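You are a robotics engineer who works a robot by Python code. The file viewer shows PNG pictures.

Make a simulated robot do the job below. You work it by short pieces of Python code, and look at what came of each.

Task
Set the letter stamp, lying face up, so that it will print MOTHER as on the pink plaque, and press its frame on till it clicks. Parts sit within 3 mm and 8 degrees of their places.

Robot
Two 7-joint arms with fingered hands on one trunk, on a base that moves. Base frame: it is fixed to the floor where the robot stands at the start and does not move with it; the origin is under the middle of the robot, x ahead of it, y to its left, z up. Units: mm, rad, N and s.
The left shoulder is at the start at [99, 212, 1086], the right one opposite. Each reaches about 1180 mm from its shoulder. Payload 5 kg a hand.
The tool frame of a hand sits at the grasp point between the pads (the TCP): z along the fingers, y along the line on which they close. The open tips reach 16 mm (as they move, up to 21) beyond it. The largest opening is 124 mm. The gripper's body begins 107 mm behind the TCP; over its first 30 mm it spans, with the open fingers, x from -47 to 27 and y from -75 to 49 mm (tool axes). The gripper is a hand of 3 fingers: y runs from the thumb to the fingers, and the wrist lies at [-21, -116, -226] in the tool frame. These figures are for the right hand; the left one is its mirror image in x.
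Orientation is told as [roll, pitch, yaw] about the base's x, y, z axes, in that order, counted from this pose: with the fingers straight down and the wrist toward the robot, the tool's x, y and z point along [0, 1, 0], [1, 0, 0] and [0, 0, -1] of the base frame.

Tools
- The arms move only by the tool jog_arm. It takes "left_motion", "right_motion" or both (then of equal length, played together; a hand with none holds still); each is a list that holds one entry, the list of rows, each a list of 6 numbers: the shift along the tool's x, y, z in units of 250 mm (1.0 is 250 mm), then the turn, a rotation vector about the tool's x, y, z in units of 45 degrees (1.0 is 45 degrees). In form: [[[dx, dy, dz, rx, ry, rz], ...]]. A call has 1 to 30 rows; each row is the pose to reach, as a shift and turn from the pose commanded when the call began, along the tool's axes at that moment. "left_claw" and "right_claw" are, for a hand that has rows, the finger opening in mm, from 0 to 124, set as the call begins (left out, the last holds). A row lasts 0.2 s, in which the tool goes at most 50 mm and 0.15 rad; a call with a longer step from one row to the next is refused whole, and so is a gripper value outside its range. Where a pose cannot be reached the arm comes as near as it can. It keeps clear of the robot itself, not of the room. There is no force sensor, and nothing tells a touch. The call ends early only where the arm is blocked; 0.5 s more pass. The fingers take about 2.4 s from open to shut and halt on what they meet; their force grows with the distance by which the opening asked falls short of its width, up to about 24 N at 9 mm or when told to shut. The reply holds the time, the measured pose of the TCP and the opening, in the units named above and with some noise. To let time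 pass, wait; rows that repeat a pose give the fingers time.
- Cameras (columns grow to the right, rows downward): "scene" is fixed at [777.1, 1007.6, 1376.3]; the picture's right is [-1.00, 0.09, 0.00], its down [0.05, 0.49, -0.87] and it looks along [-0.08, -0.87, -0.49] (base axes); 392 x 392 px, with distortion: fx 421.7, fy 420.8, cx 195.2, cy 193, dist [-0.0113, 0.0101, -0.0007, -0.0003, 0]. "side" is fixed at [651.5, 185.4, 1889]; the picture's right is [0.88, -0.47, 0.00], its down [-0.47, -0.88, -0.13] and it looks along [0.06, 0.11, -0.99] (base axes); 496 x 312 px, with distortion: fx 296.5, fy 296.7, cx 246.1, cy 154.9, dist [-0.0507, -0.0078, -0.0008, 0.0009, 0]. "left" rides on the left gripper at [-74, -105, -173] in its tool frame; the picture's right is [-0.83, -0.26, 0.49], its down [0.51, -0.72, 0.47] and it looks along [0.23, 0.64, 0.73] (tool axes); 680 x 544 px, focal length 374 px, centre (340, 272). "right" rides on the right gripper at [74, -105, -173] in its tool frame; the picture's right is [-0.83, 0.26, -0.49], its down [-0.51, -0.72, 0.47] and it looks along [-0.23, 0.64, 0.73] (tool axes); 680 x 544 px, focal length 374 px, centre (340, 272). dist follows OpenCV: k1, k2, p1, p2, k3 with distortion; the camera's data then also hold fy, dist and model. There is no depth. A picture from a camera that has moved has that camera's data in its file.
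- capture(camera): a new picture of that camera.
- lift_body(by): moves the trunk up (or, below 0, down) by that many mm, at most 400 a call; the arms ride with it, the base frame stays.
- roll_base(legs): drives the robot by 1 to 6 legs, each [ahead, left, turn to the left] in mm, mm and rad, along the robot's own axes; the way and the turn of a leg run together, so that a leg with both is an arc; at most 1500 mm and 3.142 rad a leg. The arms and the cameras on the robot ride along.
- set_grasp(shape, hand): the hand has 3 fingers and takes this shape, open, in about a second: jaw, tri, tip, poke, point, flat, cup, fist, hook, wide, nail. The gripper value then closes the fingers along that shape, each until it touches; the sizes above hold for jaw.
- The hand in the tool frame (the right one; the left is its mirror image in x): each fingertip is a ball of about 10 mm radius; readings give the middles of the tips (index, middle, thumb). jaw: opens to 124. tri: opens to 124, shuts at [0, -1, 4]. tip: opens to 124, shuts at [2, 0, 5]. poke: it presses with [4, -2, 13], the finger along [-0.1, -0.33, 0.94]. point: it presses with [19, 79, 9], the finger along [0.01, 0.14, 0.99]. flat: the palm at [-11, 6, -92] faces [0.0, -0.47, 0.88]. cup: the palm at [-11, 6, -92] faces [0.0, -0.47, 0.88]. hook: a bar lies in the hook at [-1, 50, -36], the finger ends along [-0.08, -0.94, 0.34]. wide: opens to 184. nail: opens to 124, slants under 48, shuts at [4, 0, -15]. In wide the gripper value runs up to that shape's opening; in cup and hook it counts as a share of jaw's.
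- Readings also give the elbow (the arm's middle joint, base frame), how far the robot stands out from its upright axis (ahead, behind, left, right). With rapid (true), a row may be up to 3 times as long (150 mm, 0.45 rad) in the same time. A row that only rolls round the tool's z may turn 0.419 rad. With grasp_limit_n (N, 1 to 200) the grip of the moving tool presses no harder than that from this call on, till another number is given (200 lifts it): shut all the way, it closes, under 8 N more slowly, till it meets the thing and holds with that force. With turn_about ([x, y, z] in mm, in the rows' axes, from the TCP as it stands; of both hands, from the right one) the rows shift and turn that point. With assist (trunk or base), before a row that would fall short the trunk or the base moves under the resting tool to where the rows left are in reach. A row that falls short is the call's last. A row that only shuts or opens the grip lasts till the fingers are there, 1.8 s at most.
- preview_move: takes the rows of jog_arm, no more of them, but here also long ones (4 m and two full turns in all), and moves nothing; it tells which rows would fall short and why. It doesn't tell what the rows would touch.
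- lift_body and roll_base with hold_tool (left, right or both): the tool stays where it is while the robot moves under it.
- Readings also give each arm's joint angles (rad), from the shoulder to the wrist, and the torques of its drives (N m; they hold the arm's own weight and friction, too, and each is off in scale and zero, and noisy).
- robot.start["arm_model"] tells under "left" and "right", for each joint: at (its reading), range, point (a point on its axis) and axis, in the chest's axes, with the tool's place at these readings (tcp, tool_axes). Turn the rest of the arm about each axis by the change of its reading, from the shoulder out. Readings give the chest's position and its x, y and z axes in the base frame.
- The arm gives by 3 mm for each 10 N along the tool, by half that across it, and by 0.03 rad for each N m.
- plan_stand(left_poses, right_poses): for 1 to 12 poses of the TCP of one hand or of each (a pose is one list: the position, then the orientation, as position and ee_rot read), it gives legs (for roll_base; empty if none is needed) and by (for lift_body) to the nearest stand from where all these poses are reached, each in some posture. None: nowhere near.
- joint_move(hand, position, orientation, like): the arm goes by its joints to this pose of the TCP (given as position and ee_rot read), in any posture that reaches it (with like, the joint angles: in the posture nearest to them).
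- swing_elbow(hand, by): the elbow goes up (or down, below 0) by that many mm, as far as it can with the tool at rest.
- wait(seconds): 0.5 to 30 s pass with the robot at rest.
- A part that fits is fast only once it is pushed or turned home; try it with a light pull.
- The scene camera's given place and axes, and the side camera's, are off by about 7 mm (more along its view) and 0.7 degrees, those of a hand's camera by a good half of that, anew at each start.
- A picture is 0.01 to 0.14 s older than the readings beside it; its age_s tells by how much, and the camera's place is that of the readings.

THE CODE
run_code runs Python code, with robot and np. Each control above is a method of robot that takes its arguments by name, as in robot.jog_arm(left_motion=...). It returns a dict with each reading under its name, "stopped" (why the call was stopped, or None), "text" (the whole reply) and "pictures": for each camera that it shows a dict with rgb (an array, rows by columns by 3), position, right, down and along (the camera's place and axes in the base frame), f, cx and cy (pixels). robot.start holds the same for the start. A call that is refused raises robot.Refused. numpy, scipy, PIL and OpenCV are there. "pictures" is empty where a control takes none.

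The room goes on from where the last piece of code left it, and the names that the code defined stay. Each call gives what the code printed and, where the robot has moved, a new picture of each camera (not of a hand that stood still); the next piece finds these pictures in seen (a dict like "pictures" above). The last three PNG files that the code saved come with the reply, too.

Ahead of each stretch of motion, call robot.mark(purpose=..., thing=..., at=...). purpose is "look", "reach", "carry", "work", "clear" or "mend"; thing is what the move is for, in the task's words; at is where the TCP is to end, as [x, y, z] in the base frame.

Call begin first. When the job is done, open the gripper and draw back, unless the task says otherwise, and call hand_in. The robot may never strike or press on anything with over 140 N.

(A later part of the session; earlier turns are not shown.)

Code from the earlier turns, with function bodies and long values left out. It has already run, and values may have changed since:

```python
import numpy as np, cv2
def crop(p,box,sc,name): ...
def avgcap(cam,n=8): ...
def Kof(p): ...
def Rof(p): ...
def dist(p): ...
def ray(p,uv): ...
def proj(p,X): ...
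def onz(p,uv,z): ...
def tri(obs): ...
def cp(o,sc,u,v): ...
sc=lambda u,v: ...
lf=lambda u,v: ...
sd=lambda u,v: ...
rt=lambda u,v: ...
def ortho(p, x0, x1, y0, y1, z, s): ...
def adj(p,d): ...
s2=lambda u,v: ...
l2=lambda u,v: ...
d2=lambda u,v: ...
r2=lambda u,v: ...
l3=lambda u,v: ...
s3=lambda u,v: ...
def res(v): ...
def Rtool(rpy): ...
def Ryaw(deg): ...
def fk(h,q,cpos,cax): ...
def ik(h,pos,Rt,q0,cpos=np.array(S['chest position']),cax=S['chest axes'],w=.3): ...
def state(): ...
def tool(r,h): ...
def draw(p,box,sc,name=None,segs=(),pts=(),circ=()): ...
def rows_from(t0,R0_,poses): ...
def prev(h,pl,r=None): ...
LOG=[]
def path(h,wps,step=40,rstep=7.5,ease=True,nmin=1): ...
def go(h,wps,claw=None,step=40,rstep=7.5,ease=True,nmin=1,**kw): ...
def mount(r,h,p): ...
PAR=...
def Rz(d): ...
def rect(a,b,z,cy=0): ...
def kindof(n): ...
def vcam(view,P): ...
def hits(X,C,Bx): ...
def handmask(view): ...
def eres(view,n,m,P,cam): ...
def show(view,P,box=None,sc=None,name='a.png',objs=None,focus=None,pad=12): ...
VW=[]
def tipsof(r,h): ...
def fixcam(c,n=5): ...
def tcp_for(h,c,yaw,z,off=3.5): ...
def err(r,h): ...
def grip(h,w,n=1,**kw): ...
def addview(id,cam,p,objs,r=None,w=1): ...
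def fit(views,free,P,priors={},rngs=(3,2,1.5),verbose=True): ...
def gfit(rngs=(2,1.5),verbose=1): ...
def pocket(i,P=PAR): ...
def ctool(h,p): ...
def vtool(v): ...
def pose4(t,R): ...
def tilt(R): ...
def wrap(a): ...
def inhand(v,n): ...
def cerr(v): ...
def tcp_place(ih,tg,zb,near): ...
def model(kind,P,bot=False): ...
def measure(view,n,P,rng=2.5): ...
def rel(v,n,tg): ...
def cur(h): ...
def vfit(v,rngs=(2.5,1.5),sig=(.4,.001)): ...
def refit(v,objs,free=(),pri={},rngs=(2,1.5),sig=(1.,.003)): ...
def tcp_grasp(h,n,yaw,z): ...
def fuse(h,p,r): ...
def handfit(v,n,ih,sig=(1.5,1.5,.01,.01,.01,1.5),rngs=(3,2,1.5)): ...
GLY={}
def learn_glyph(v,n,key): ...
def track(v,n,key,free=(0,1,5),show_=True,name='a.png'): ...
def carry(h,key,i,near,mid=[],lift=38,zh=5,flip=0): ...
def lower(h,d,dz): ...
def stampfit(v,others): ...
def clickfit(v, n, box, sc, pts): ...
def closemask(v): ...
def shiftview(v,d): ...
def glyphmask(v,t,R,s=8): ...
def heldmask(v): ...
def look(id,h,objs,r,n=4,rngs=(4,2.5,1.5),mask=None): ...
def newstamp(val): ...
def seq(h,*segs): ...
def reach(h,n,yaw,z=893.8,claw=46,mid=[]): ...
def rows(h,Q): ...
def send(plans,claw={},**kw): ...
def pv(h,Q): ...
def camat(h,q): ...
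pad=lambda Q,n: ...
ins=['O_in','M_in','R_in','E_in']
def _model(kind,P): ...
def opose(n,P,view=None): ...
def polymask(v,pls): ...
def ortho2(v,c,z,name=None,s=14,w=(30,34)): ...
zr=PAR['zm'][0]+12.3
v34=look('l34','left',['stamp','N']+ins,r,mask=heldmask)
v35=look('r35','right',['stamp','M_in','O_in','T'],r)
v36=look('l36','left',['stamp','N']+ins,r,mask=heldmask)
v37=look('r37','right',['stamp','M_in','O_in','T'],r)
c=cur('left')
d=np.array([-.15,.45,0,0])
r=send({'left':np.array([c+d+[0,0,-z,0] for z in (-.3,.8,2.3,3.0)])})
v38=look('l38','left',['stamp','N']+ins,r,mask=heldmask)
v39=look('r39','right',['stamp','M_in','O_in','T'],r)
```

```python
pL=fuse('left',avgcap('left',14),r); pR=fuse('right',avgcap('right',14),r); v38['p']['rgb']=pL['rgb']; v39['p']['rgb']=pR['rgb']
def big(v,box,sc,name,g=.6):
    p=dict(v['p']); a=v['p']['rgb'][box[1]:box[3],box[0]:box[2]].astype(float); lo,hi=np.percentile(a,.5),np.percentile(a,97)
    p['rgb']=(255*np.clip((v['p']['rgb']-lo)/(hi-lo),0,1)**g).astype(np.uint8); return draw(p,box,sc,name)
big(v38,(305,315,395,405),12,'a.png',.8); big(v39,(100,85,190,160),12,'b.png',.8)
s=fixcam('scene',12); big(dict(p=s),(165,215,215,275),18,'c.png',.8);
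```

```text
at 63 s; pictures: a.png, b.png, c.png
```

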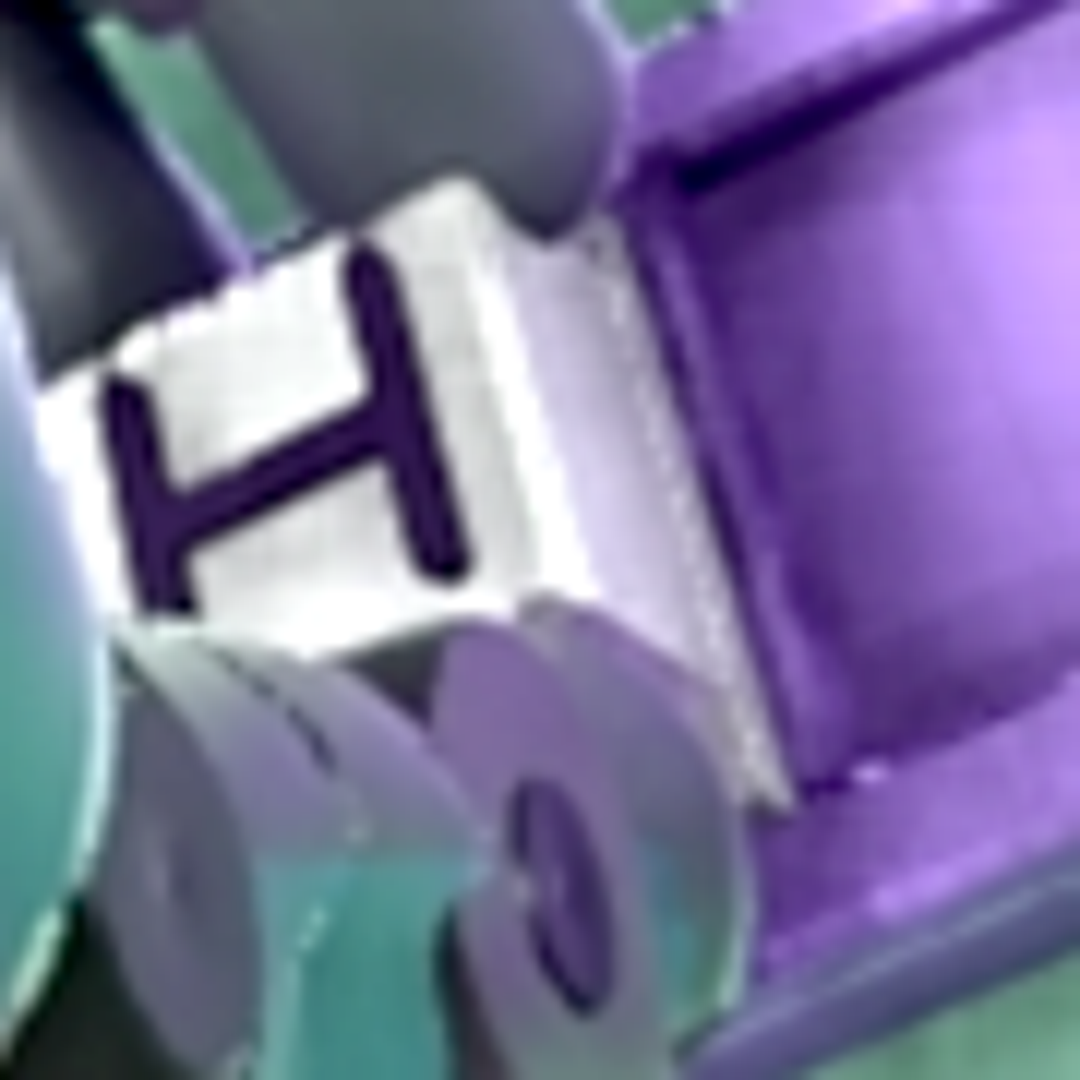

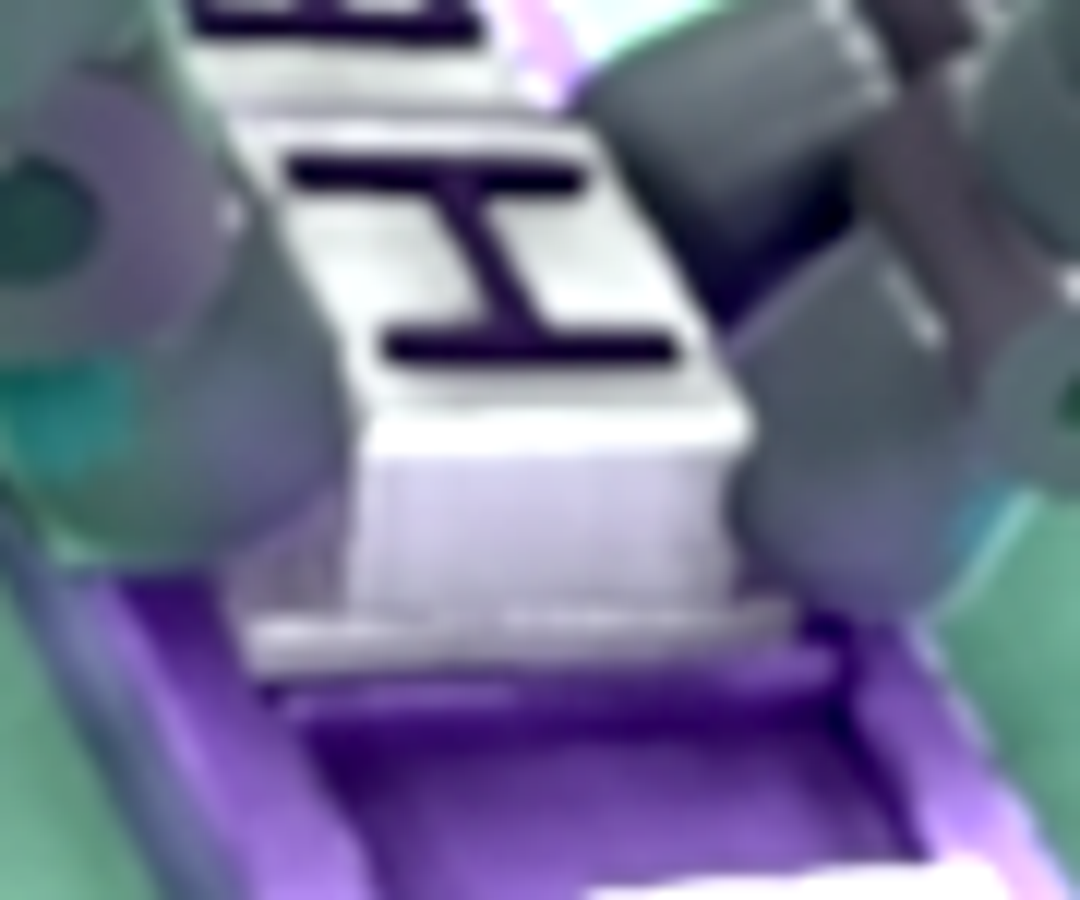

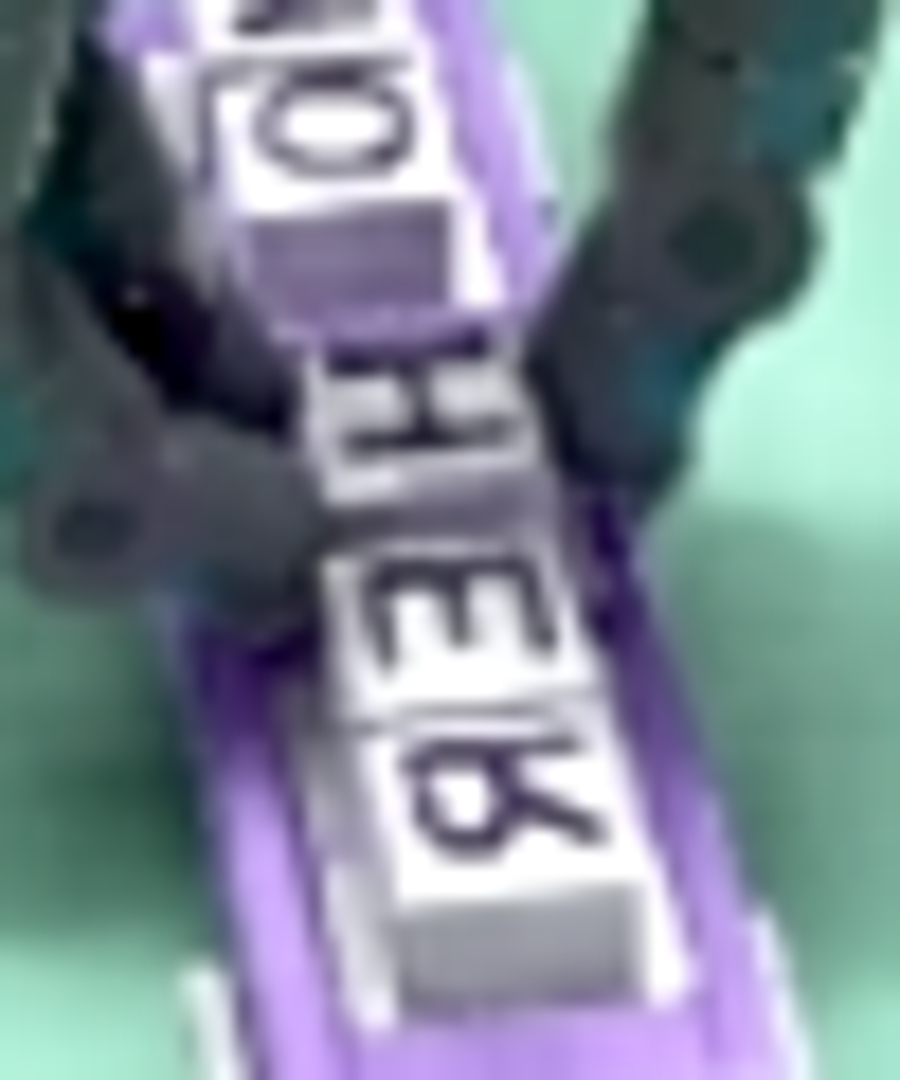

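```python
c=cur('left')
r=send({'left':np.array([c+[.3,-.1,1.8,0],c+[1.2,-.2,2.0,0],c+[1.9,-.2,1.5,0],c+[1.9,-.2,.3,0],c+[1.8,-.2,0,0]])})
v40=look('l40','left',['stamp','N']+ins,r,mask=heldmask)
track(v40,'H_h','H',show_=False); print('rel',rel(v40,'H_h',pocket(3)),r['left_fingertips'],r['left_joint torques'])
v41=look('r41','right',['stamp','M_in','O_in','T'],r); v41['tool']=v40['tool']
big(v41,(100,85,190,160),12,'b.png',.8);ortho2(v40,pocket(3),zr,'a.png');
```

```text
left cmd [736.66 363.16 904.7    6.16] got [736.3, 362.5, 903.0] [-0.06 -0.06  6.02] w 20.5 rows 5 t 64.0 stopped None
v_l40 [-0.97 -0.51 -0.76  0.02 -0.08  0.01] +- [0.35 0.33 0.25 0.09 0.09 0.07]
l40 {'stamp': (79, 0.09), 'O_in': (99, 0.2), 'M_in': (102, 0.13)}
cerr [-0.84  0.27  0.1  -0.11] tilt [-0.05 -0.14]
H_h [ -1.04   3.79 -20.28  -0.1   -0.15  -1.  ] pts 192 of 225 med 0.21
rel [ 0.98  0.37 -2.7  -0.15 -0.29  1.25] [[-7.6, 16.8, 4.9], [16.2, 18.4, 4.0], [-0.5, -22.5, 2.8]] [29.22, 23.01, 13.94, -4.87, -0.3, 0.77, 0.24]
v_r41 [-0.25 -0.78 -0.48  0.03 -0.04  0.1 ] +- [0.44 0.36 0.48 0.07 0.08 0.07]
r41 {'stamp': (65, 0.14), 'M_in': (75, 0.17), 'O_in': (50, 0.13), 'T': (45, 0.32)}
cerr [ 0.31  2.15  2.47 -0.23] tilt [0.22 0.09]
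at 64 s; pictures: scene, side, b.png, a.png
```

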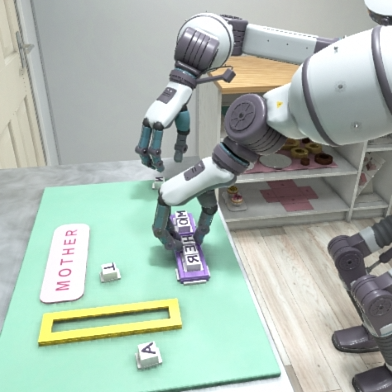

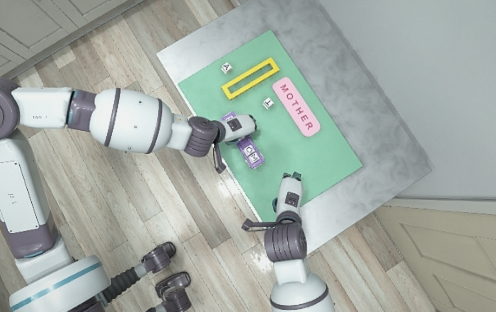

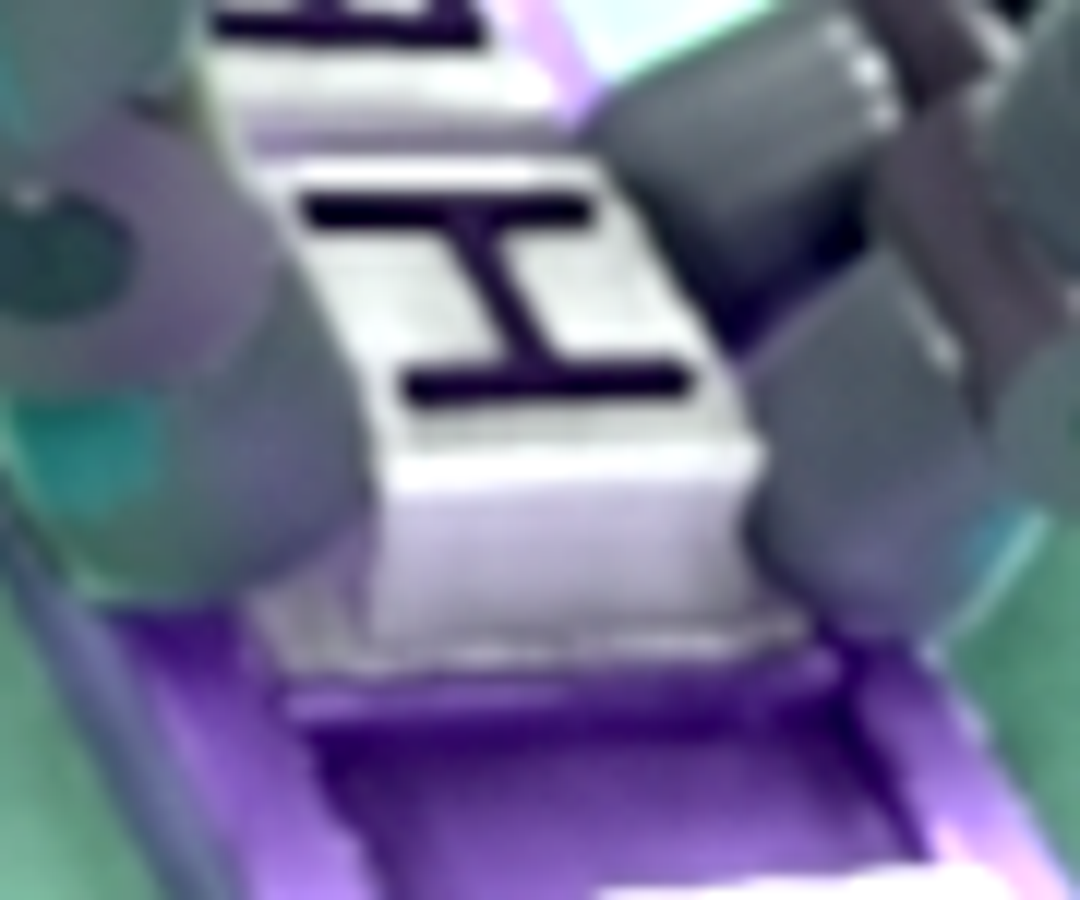

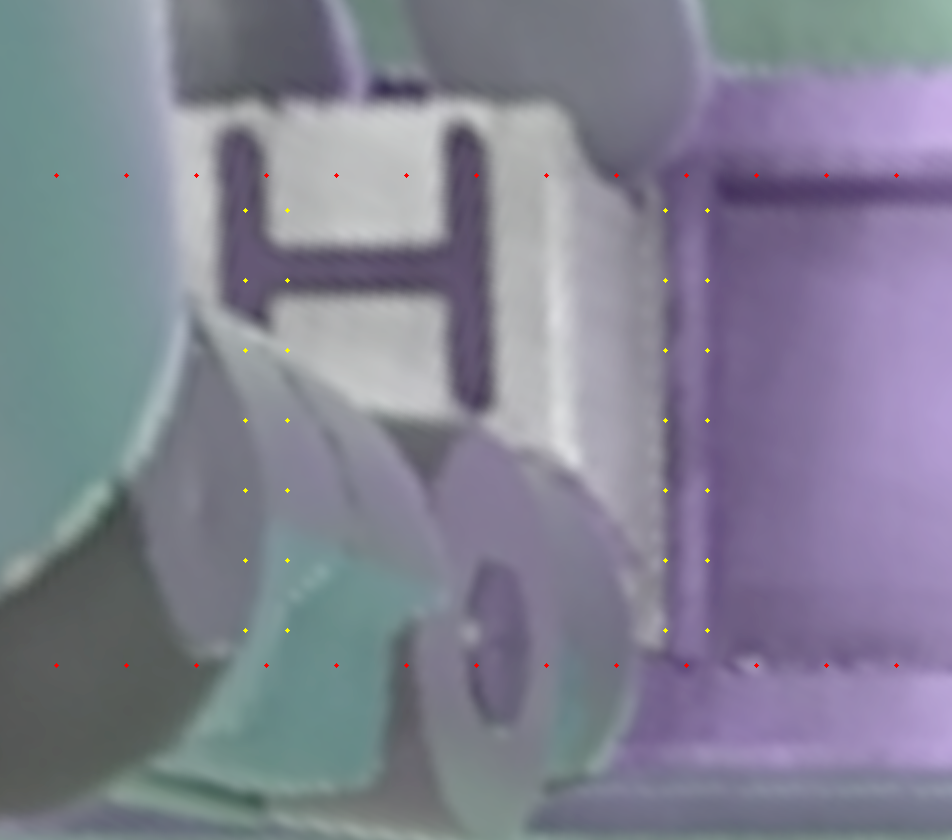

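```python
robot.mark(purpose='clear',thing='letter H',at=[737,363,930])
r=send({'left':np.array([cur('left')]*3)},{'left':42})
Q=reach('left','T',PAR['T'][2],z=894.0); Q[-3:,:2]+=[1,0]
g=tcp_place(np.array([-1,3.5,-19.5,0,0,0]),pocket(2)+[0,0,180],888,-176)
pv('left',np.vstack([Q[-1:],[[860,410,945,0],[800,375,945,-80],g+[0,0,35,0],g-[0,0,3,0]]]))
v42=look('l42','left',['stamp','O_in','M_in'],r,mask=heldmask)
PAR['H_in']=pocket(3)+[.5,0,0]; track(v42,'H_in','H',name='c.png'); print(pocket(3),r['left_grip_width'])
```

```text
left cmd [736.66 363.16 904.7    6.16] got [736.0, 362.0, 902.9] [-0.17  0.06  6.02] w 43.1 rows 3 t 65.8 stopped None
[877.43 421.01 894.    13.33]
11
every row is in reach
left fingertips at the last pose, as now bent (base frame): [[703.0, 347.0, 899.0], [705.0, 322.0, 899.0], [766.0, 342.0, 901.0]]
v_l42 [-0.68 -0.4  -0.9   0.   -0.08  0.03] +- [0.35 0.33 0.26 0.09 0.09 0.07]
l42 {'stamp': (77, 0.11), 'O_in': (102, 0.18), 'M_in': (101, 0.13)}
cerr [-1.38 -0.41 -0.08 -0.09] tilt [-0.11 -0.04]
H_in [733.29 366.37   3.78] pts 225 of 225 med 0.16
[733.49 366.64   3.8 ] 43.1
at 66 s; pictures: scene, left, side, c.png
```

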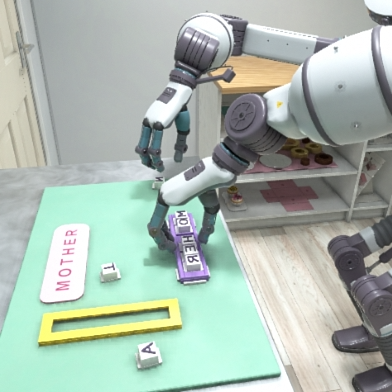

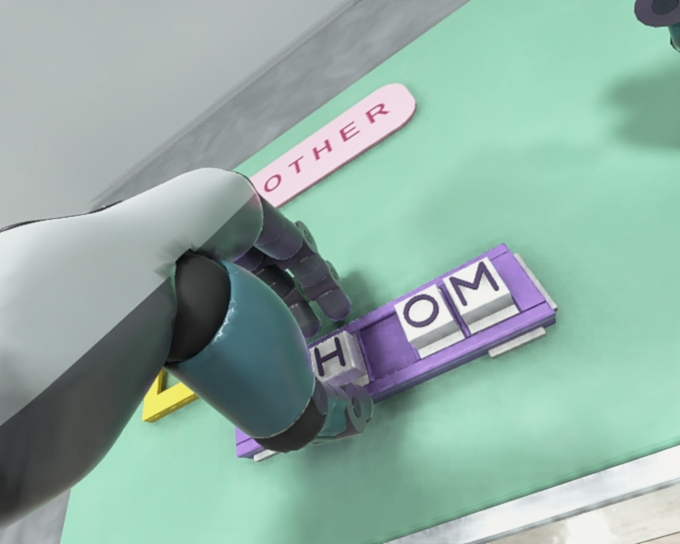

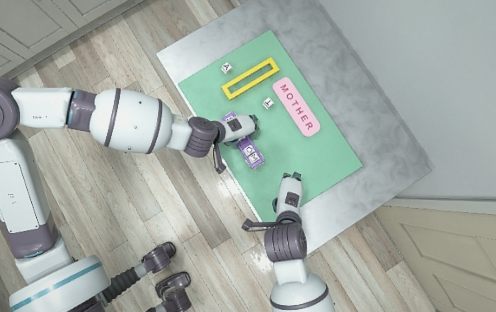

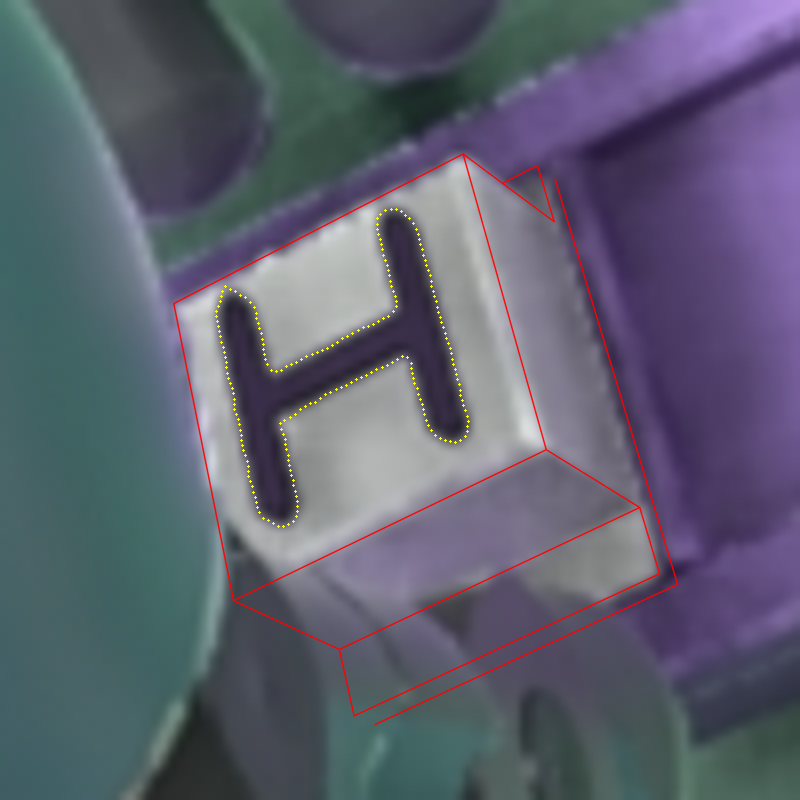

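```python
r=send({'left':Q},{'left':46})
v43=look('l43','left',['T'],r,mask=closemask)
v44=look('r44','right',['stamp','M_in','O_in','H_in','E_in','R_in'],r)
print(inhand(v43,'T'))
show(v43,PAR,(280,290,400,420),7,'a.png',objs=['T']); show(v44,PAR,(40,20,330,290),4,'b.png',objs=['T','H_in']);
```

```text
left cmd [878.43 421.01 894.    13.33] got [879.0, 422.3, 894.3] [ 0.17  0.06 13.12] w 45.6 rows 11 t 68.3 stopped None
v_l43 [ 0.25  0.13 -0.05 -0.01  0.02 -0.01] +- [0.39 0.42 0.68 0.1  0.1  0.11]
l43 {'T': (38, 0.37)}
cerr [-0.19 -0.01  0.76 -0.17] tilt [0.17 0.03]
v_r44 [-0.24 -0.75 -0.34  0.06 -0.03  0.05] +- [0.39 0.38 0.47 0.08 0.08 0.05]
r44 {'stamp': (105, 0.11), 'M_in': (77, 0.18), 'O_in': (67, 0.2), 'H_in': (76, 0.31), 'E_in': (64, 0.22), 'R_in': (58, 0.18)}
cerr [ 0.48  2.12  2.43 -0.18] tilt [0.19 0.08]
[ -1.29   2.94 -20.16  -0.17  -0.03   0.17]
at 68 s; pictures: scene, left, side, a.png, b.png
```

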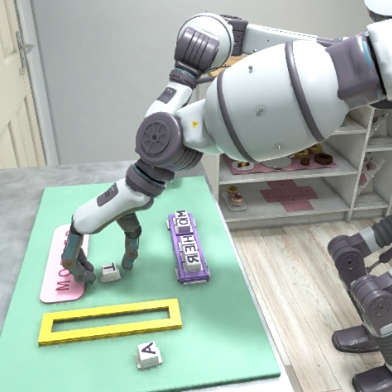

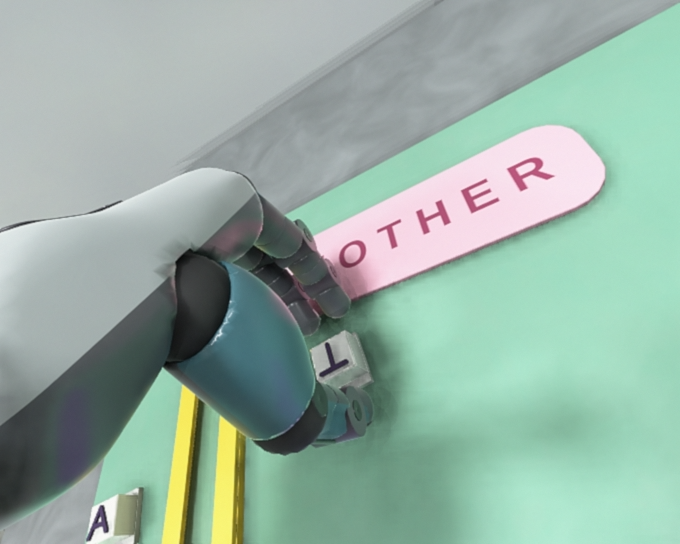

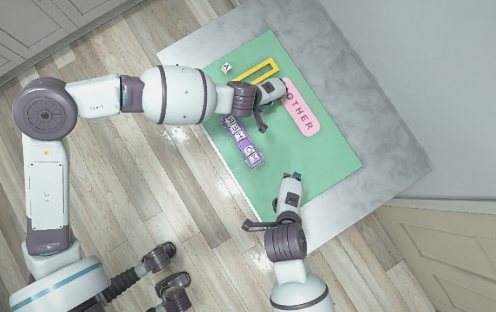

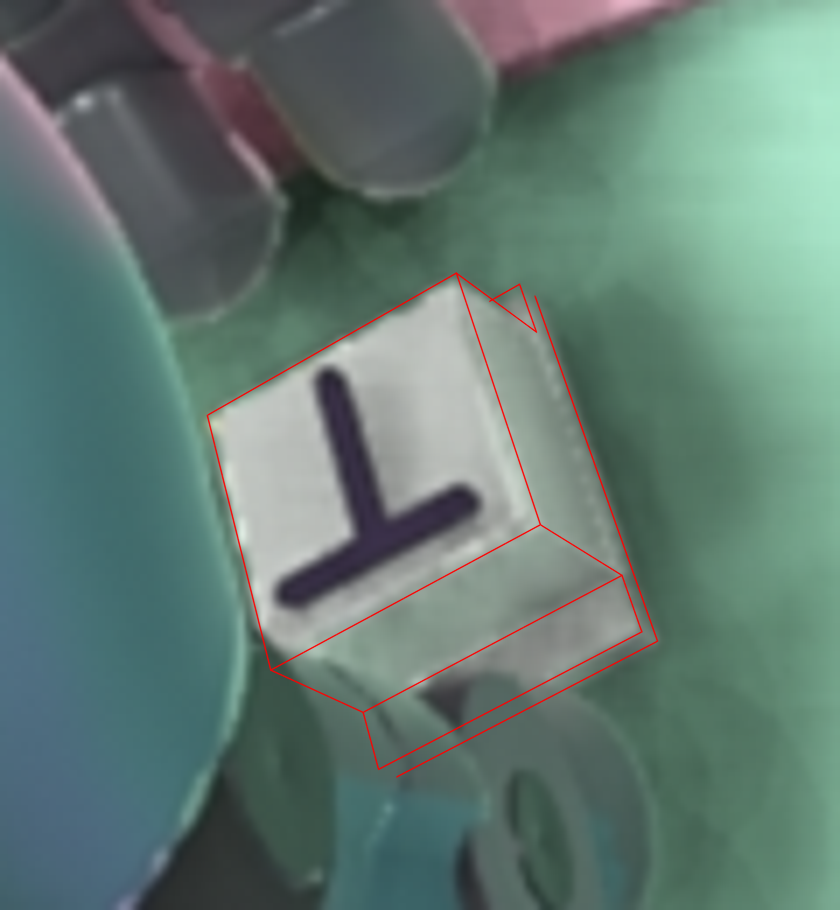

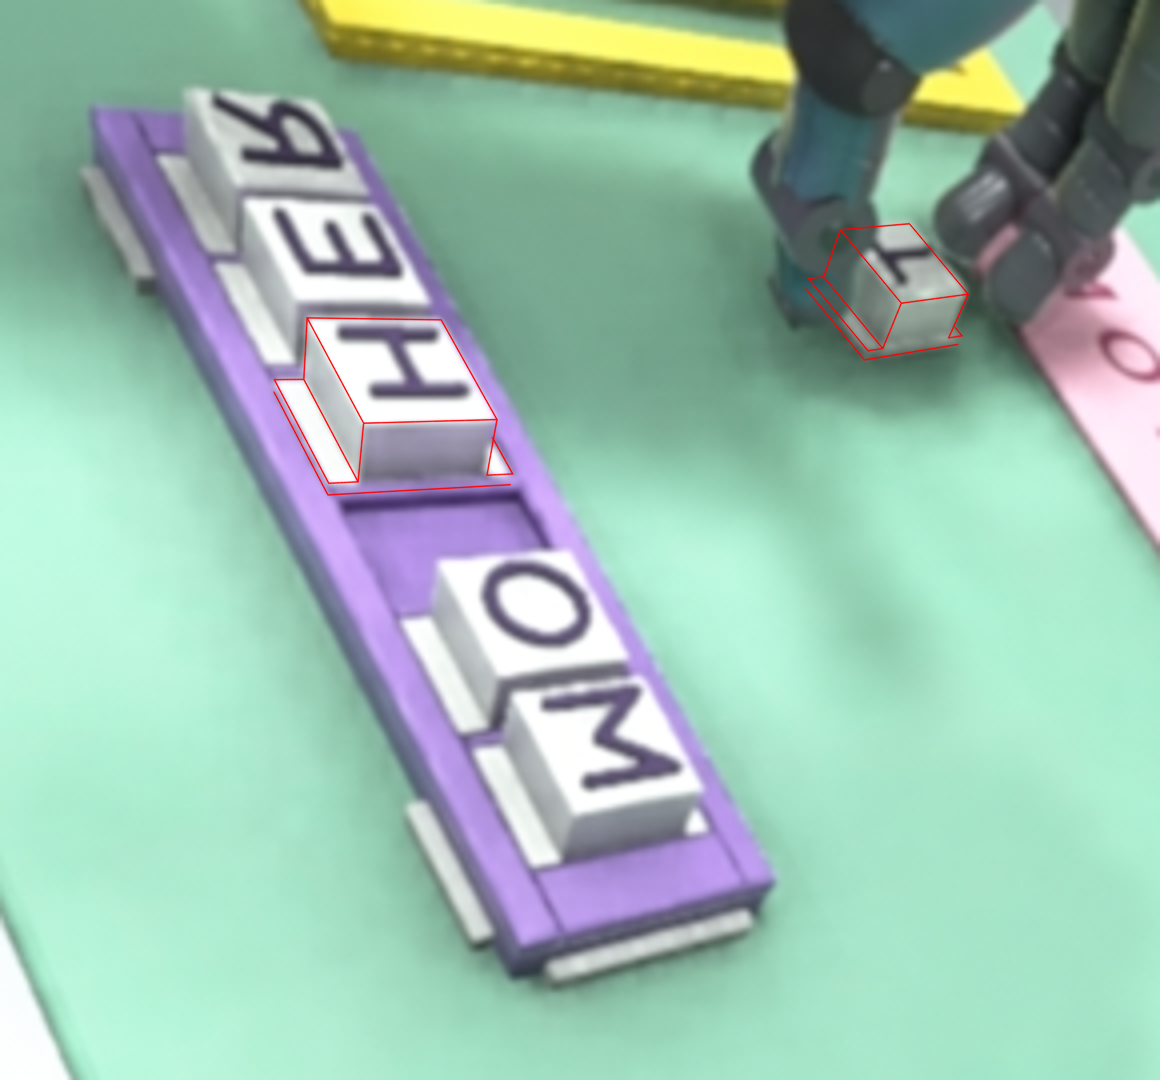

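```python
learn_glyph(v43,'T','T'); G=GLY['T']; print(len(G),(G.min(0)+G.max(0))/2)
c=cur('left'); c[2]-=1.2
r=send({'left':np.array([c]*4)},{'left':0},grasp_limit_n=10); print(r['left_fingertips'])
v45=look('l45','left',['frame'],r,mask=heldmask)
PAR['T_h']=inhand(v45,'T'); print(PAR['T_h']); track(v45,'T_h','T');
```

```text
169 [ 0.1   0.71 18.77]
left cmd [878.43 421.01 892.8   13.33] got [878.7, 422.7, 893.1] [ 0.17  0.06 13.12] w 20.6 rows 4 t 69.6 stopped None
[[-7.3, 19.9, 5.3], [15.5, 17.9, 4.7], [0.6, -23.1, 3.9]]
v_l45 [ 0.18 -0.1  -0.09  0.01 -0.02 -0.01] +- [0.45 0.69 0.67 0.11 0.09 0.1 ]
l45 {'frame': (43, 0.14)}
cerr [-0.62  0.92  0.8  -0.16] tilt [0.21 0.04]
[ -1.08   1.92 -19.    -0.21  -0.04   0.16]
T_h [ -0.35   2.22 -19.    -0.21  -0.04   3.34] pts 134 of 169 med 0.14
at 70 s; pictures: scene, left, side, a.png
```

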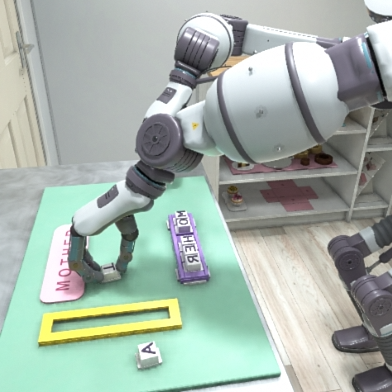

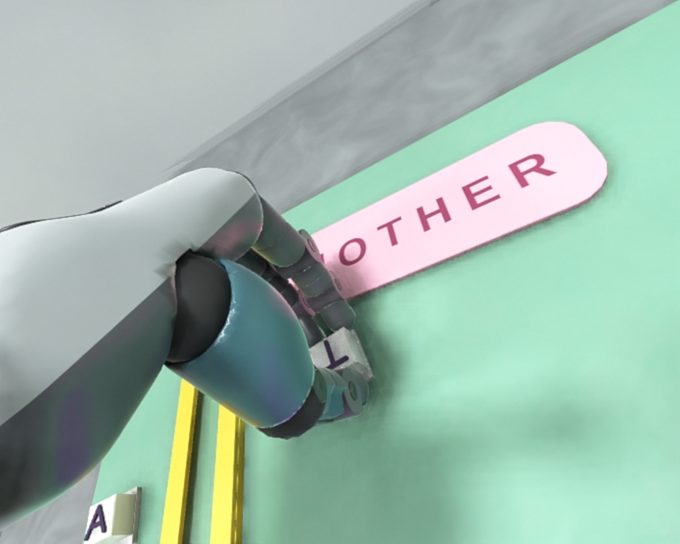

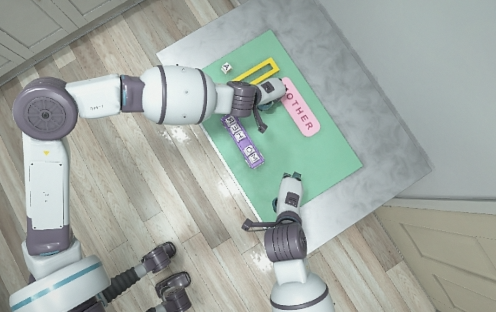

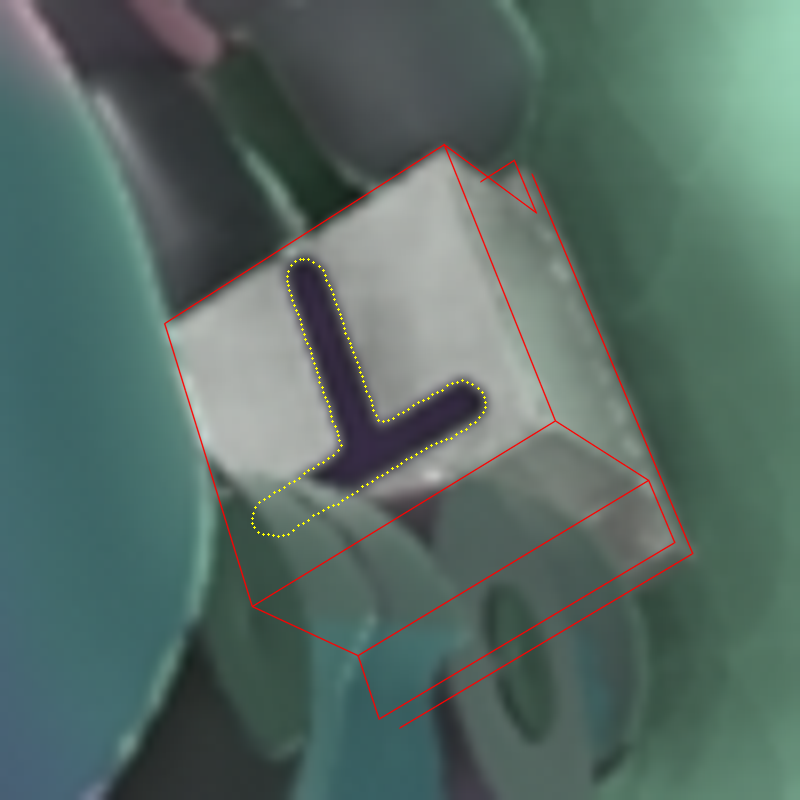

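```python
h='left'; zrim=PAR['zm'][0]+PAR['stp'][2]
g=tcp_place(PAR['T_h'],pocket(2)+[0,0,180],zrim+4.5,-178); print(g)
robot.mark(purpose='carry',thing='letter T',at=[round(g[0]),round(g[1]),round(g[2]-7)])
c=cur(h); d=g-c; u=d/np.linalg.norm(d[:2]); u[2]=0; zt=g[2]+32
w=[c+[0,0,14,0],np.r_[(c+u*20)[:2],zt,(c+u*20)[3]],np.r_[(g-u*14)[:2],zt,(g-u*14)[3]],g+[0,0,22,0]]
Q=seq(h,(w,40,True),([g+[0,0,2,0]],10,False),([g],4,False)); print(len(Q))
if len(Q)<=30 and pv(h,Q):
    r=send({h:Q})
    v46=look('l46','left',['stamp','O_in','M_in','H_in','E_in','R_in'],r,mask=heldmask,rngs=(6,4,2.5,1.5))
    track(v46,'T_h','T'); print('rel',rel(v46,'T_h',pocket(2)+[0,0,180]),r['left_fingertips'])
    v47=look('r47','right',['stamp','M_in','O_in'],r); v47['tool']=v46['tool']
    show(v47,PAR,(80,60,240,220),6,'b.png',objs=['T_h']); show(v46,PAR,(200,200,600,500),3,'c.png')
```

```text
[ 735.1   338.99  910.72 -179.54]
29
every row is in reach
left fingertips at the last pose, as now bent (base frame): [[715.0, 347.0, 905.0], [717.0, 323.0, 905.0], [758.0, 339.0, 906.0]]
left cmd [ 735.1   338.99  910.72 -179.54] got [735.4, 339.3, 910.6] [  -0.17    0.   -179.56] w 19.0 rows 29 t 75.7 stopped None
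v_l46 [-0.1  -0.53  0.22  0.08 -0.08  0.05] +- [0.38 0.36 0.3  0.09 0.09 0.07]
l46 {'stamp': (51, 0.4), 'H_in': (53, 0.36), 'E_in': (61, 0.28), 'R_in': (76, 0.28)}
cerr [ 0.44  0.35  1.13 -0.07] tilt [-0.07 -0.14]
T_h [ -0.94   2.2  -19.    -0.21  -0.04   4.69] pts 110 of 169 med 0.16
rel [-1.01 -0.33  5.63 -0.29 -0.18  1.28] [[-8.1, 19.0, 3.7], [15.2, 16.7, 5.2], [0.2, -21.8, 4.0]]
v_r47 [-0.1  -0.81 -0.36  0.11 -0.06 -0.02] +- [0.47 0.43 0.58 0.09 0.09 0.08]
r47 {'stamp': (58, 0.27), 'M_in': (70, 0.16), 'O_in': (19, 0.24)}
cerr [ 0.71  2.1   2.46 -0.1 ] tilt [0.19 0.07]
at 76 s; pictures: scene, left, side, a.png, b.png, c.png
```

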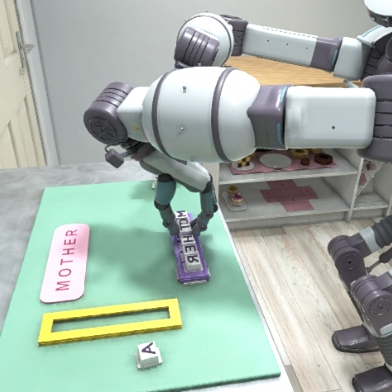

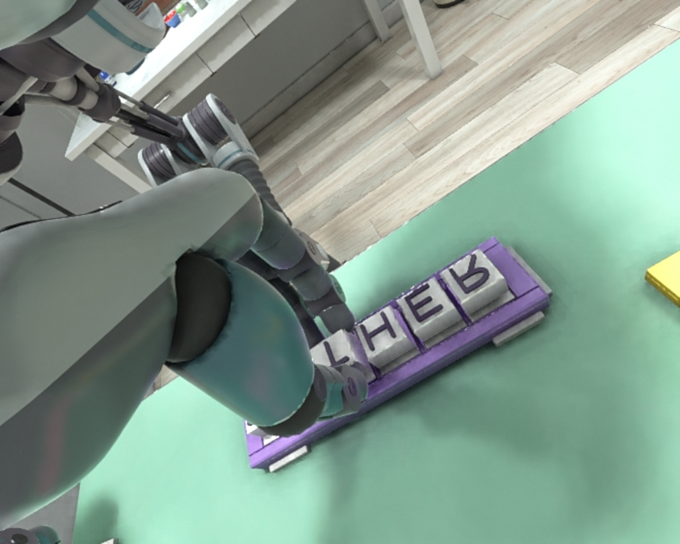

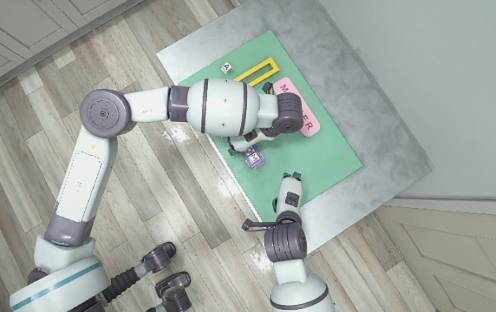

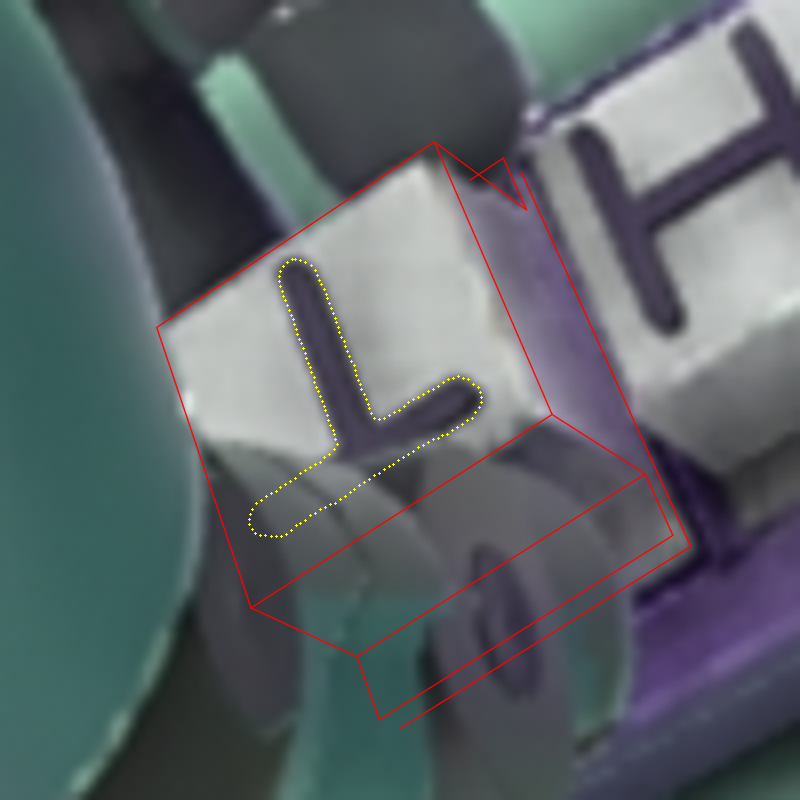

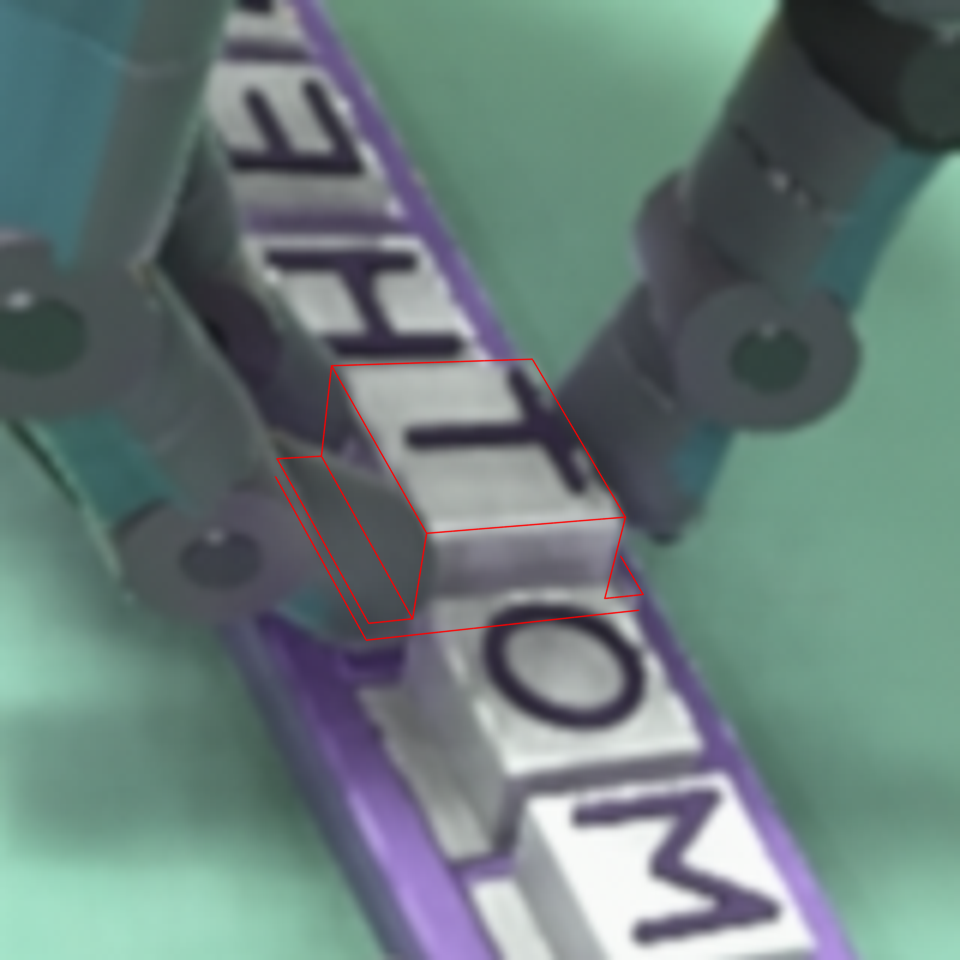

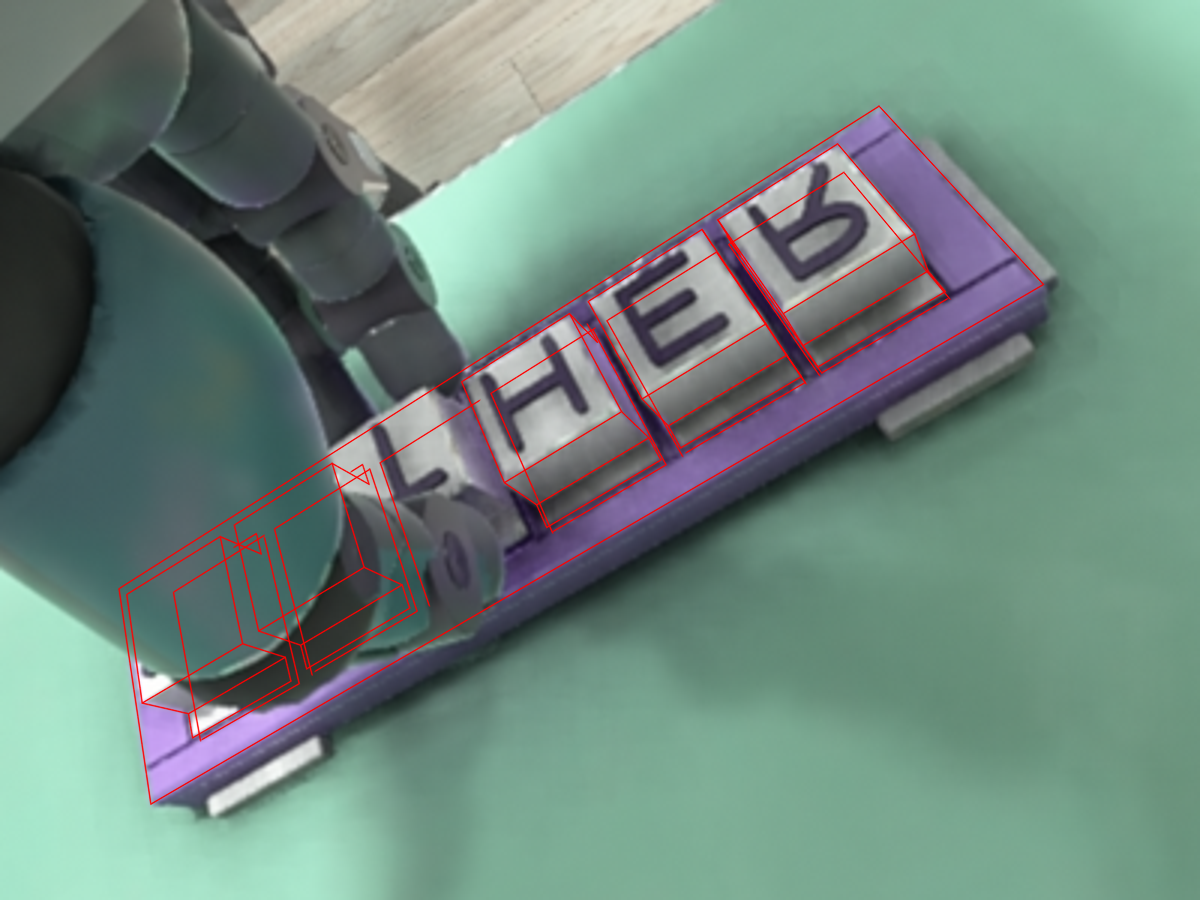

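```python
for v in VW:
    if v['id'] in ('l32','r33','l34','r35','l36','r37','l38','r39','l40','r41','r47','r31'): v['objs']=[]
v46['objs']=['stamp','H_in','E_in','R_in','frame']; v43['objs']=['T','frame']
gfit((1.5,1.5),verbose=1)
for k,i in (('M_in',0),('O_in',1),('H_in',3),('E_in',4),('R_in',5)): print(k,PAR[k]-pocket(i))
v47['objs']=['stamp','M_in']; vfit(v47,(2,1.5),(.7,.002))
for v in (v43,v45,v46): v['tool']=vtool(v)
v47['tool']=v46['tool']; learn_glyph(v43,'T','T'); print(inhand(v45,'T')); PAR['T_h'][2]=inhand(v45,'T')[2]
track(v46,'T_h','T',show_=False); print('rel',rel(v46,'T_h',pocket(2)+[0,0,180]),cerr(v46))
big(v46,(305,305,405,405),10,'a.png',.8)
ortho2(v46,pocket(2)+[0,0,180],zr+5.3,'b.png'); show(v47,PAR,(110,100,200,190),10,'c.png',objs=['T_h','O_in']);
```

```text
zm [874.56] +- [0.66]
blk [24.24 26.19 17.78 34.55  3.01] +- [0.04 0.05 0.3  0.07 0.29]
stp [ 49.86 203.7   12.49  34.97  29.97   2.86   4.51  10.3 ] +- [0.08 0.23 0.33 0.14 0.04 0.08 0.2  0.16]
frm [ 57.19 210.86   7.44  26.13 178.2 ] +- [0.11 0.42 0.35 0.07 0.38]
E [836.62  81.7  -91.24] +- [0.4  0.39 0.54]
E_in [731.42 397.15   3.8 ] +- [0.26 0.27 0.22]
H [803.04 344.74 -37.91] +- [0.27 0.26 0.2 ]
H_in [733.43 366.07   3.93] +- [0.27 0.29 0.48]
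M [888.69 137.6  -15.93] +- [0.38 0.36 0.48]
M_in [739.77 276.95   3.06] +- [0.24 0.24 0.17]
N [782.18  99.45  -1.82] +- [0.32 0.34 0.27]
O [688.87 129.33   3.33] +- [0.3  0.31 0.39]
O2 [686.9  129.07   2.38] +- [0.62 0.43 1.39]
O_in [737.35 307.25   3.77] +- [0.24 0.24 0.16]
R [ 966.13   96.23 -137.39] +- [0.5  0.46 0.64]
R_in [729.49 426.64   3.76] +- [0.28 0.28 0.23]
T [876.64 423.71  13.31] +- [0.36 0.33 0.24]
frame [865.12 533.75  93.84] +- [0.45 0.41 0.07]
stamp [734.79 351.74   3.78] +- [0.25 0.24 0.07]
stamp_0 [735.41 351.7    3.77] +- [0.25 0.25 0.07]
stamp_1 [734.79 352.2    3.78] +- [0.25 0.24 0.08]
stamp_2 [734.83 351.25   3.76] +- [0.39 0.36 0.21]
cam_scene [-2.06  4.91 -3.66 -0.21  0.08  0.07] +- [2.91 2.57 2.38 0.17 0.19 0.18]
cam_side [ 2.67 -0.48  0.37  0.09  0.41  0.14] +- [4.26 4.23 4.15 0.23 0.24 0.26]
cam_left [ 0.03 -3.1  -9.43 -0.18 -0.06 -0.  ] +- [0.55 0.53 0.65 0.08 0.08 0.07]
cam_right [ 1.56 -0.88  3.96  0.11 -0.42 -0.08] +- [0.45 0.45 0.6  0.05 0.05 0.05]
l45 {'frame': (44, 0.13)}
l46 {'stamp': (51, 0.3), 'H_in': (56, 0.28), 'E_in': (62, 0.24), 'R_in': (76, 0.19), 'frame': (7, 0.06)}
r47 {}
M_in [ 0.04 -0.02 -0.72]
O_in [-0.4   0.37 -0.01]
H_in [-0.37 -0.62  0.15]
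E_in [-0.4   0.55  0.02]
R_in [-0.37  0.14 -0.02]
v_r47 [-0.06 -0.67 -0.28  0.08 -0.04 -0.  ] +- [0.47 0.43 0.59 0.09 0.09 0.08]
r47 {'stamp': (57, 0.24), 'M_in': (70, 0.18)}
[ -0.67   2.16 -18.74  -0.17  -0.06   0.15]
T_h [ -0.72   2.04 -18.74  -0.21  -0.04   4.67] pts 110 of 169 med 0.15
rel [-0.74 -0.26  5.33 -0.3  -0.14  1.3 ] [ 0.7   0.12  0.41 -0.05]
at 76 s; pictures: a.png, b.png, c.png
```

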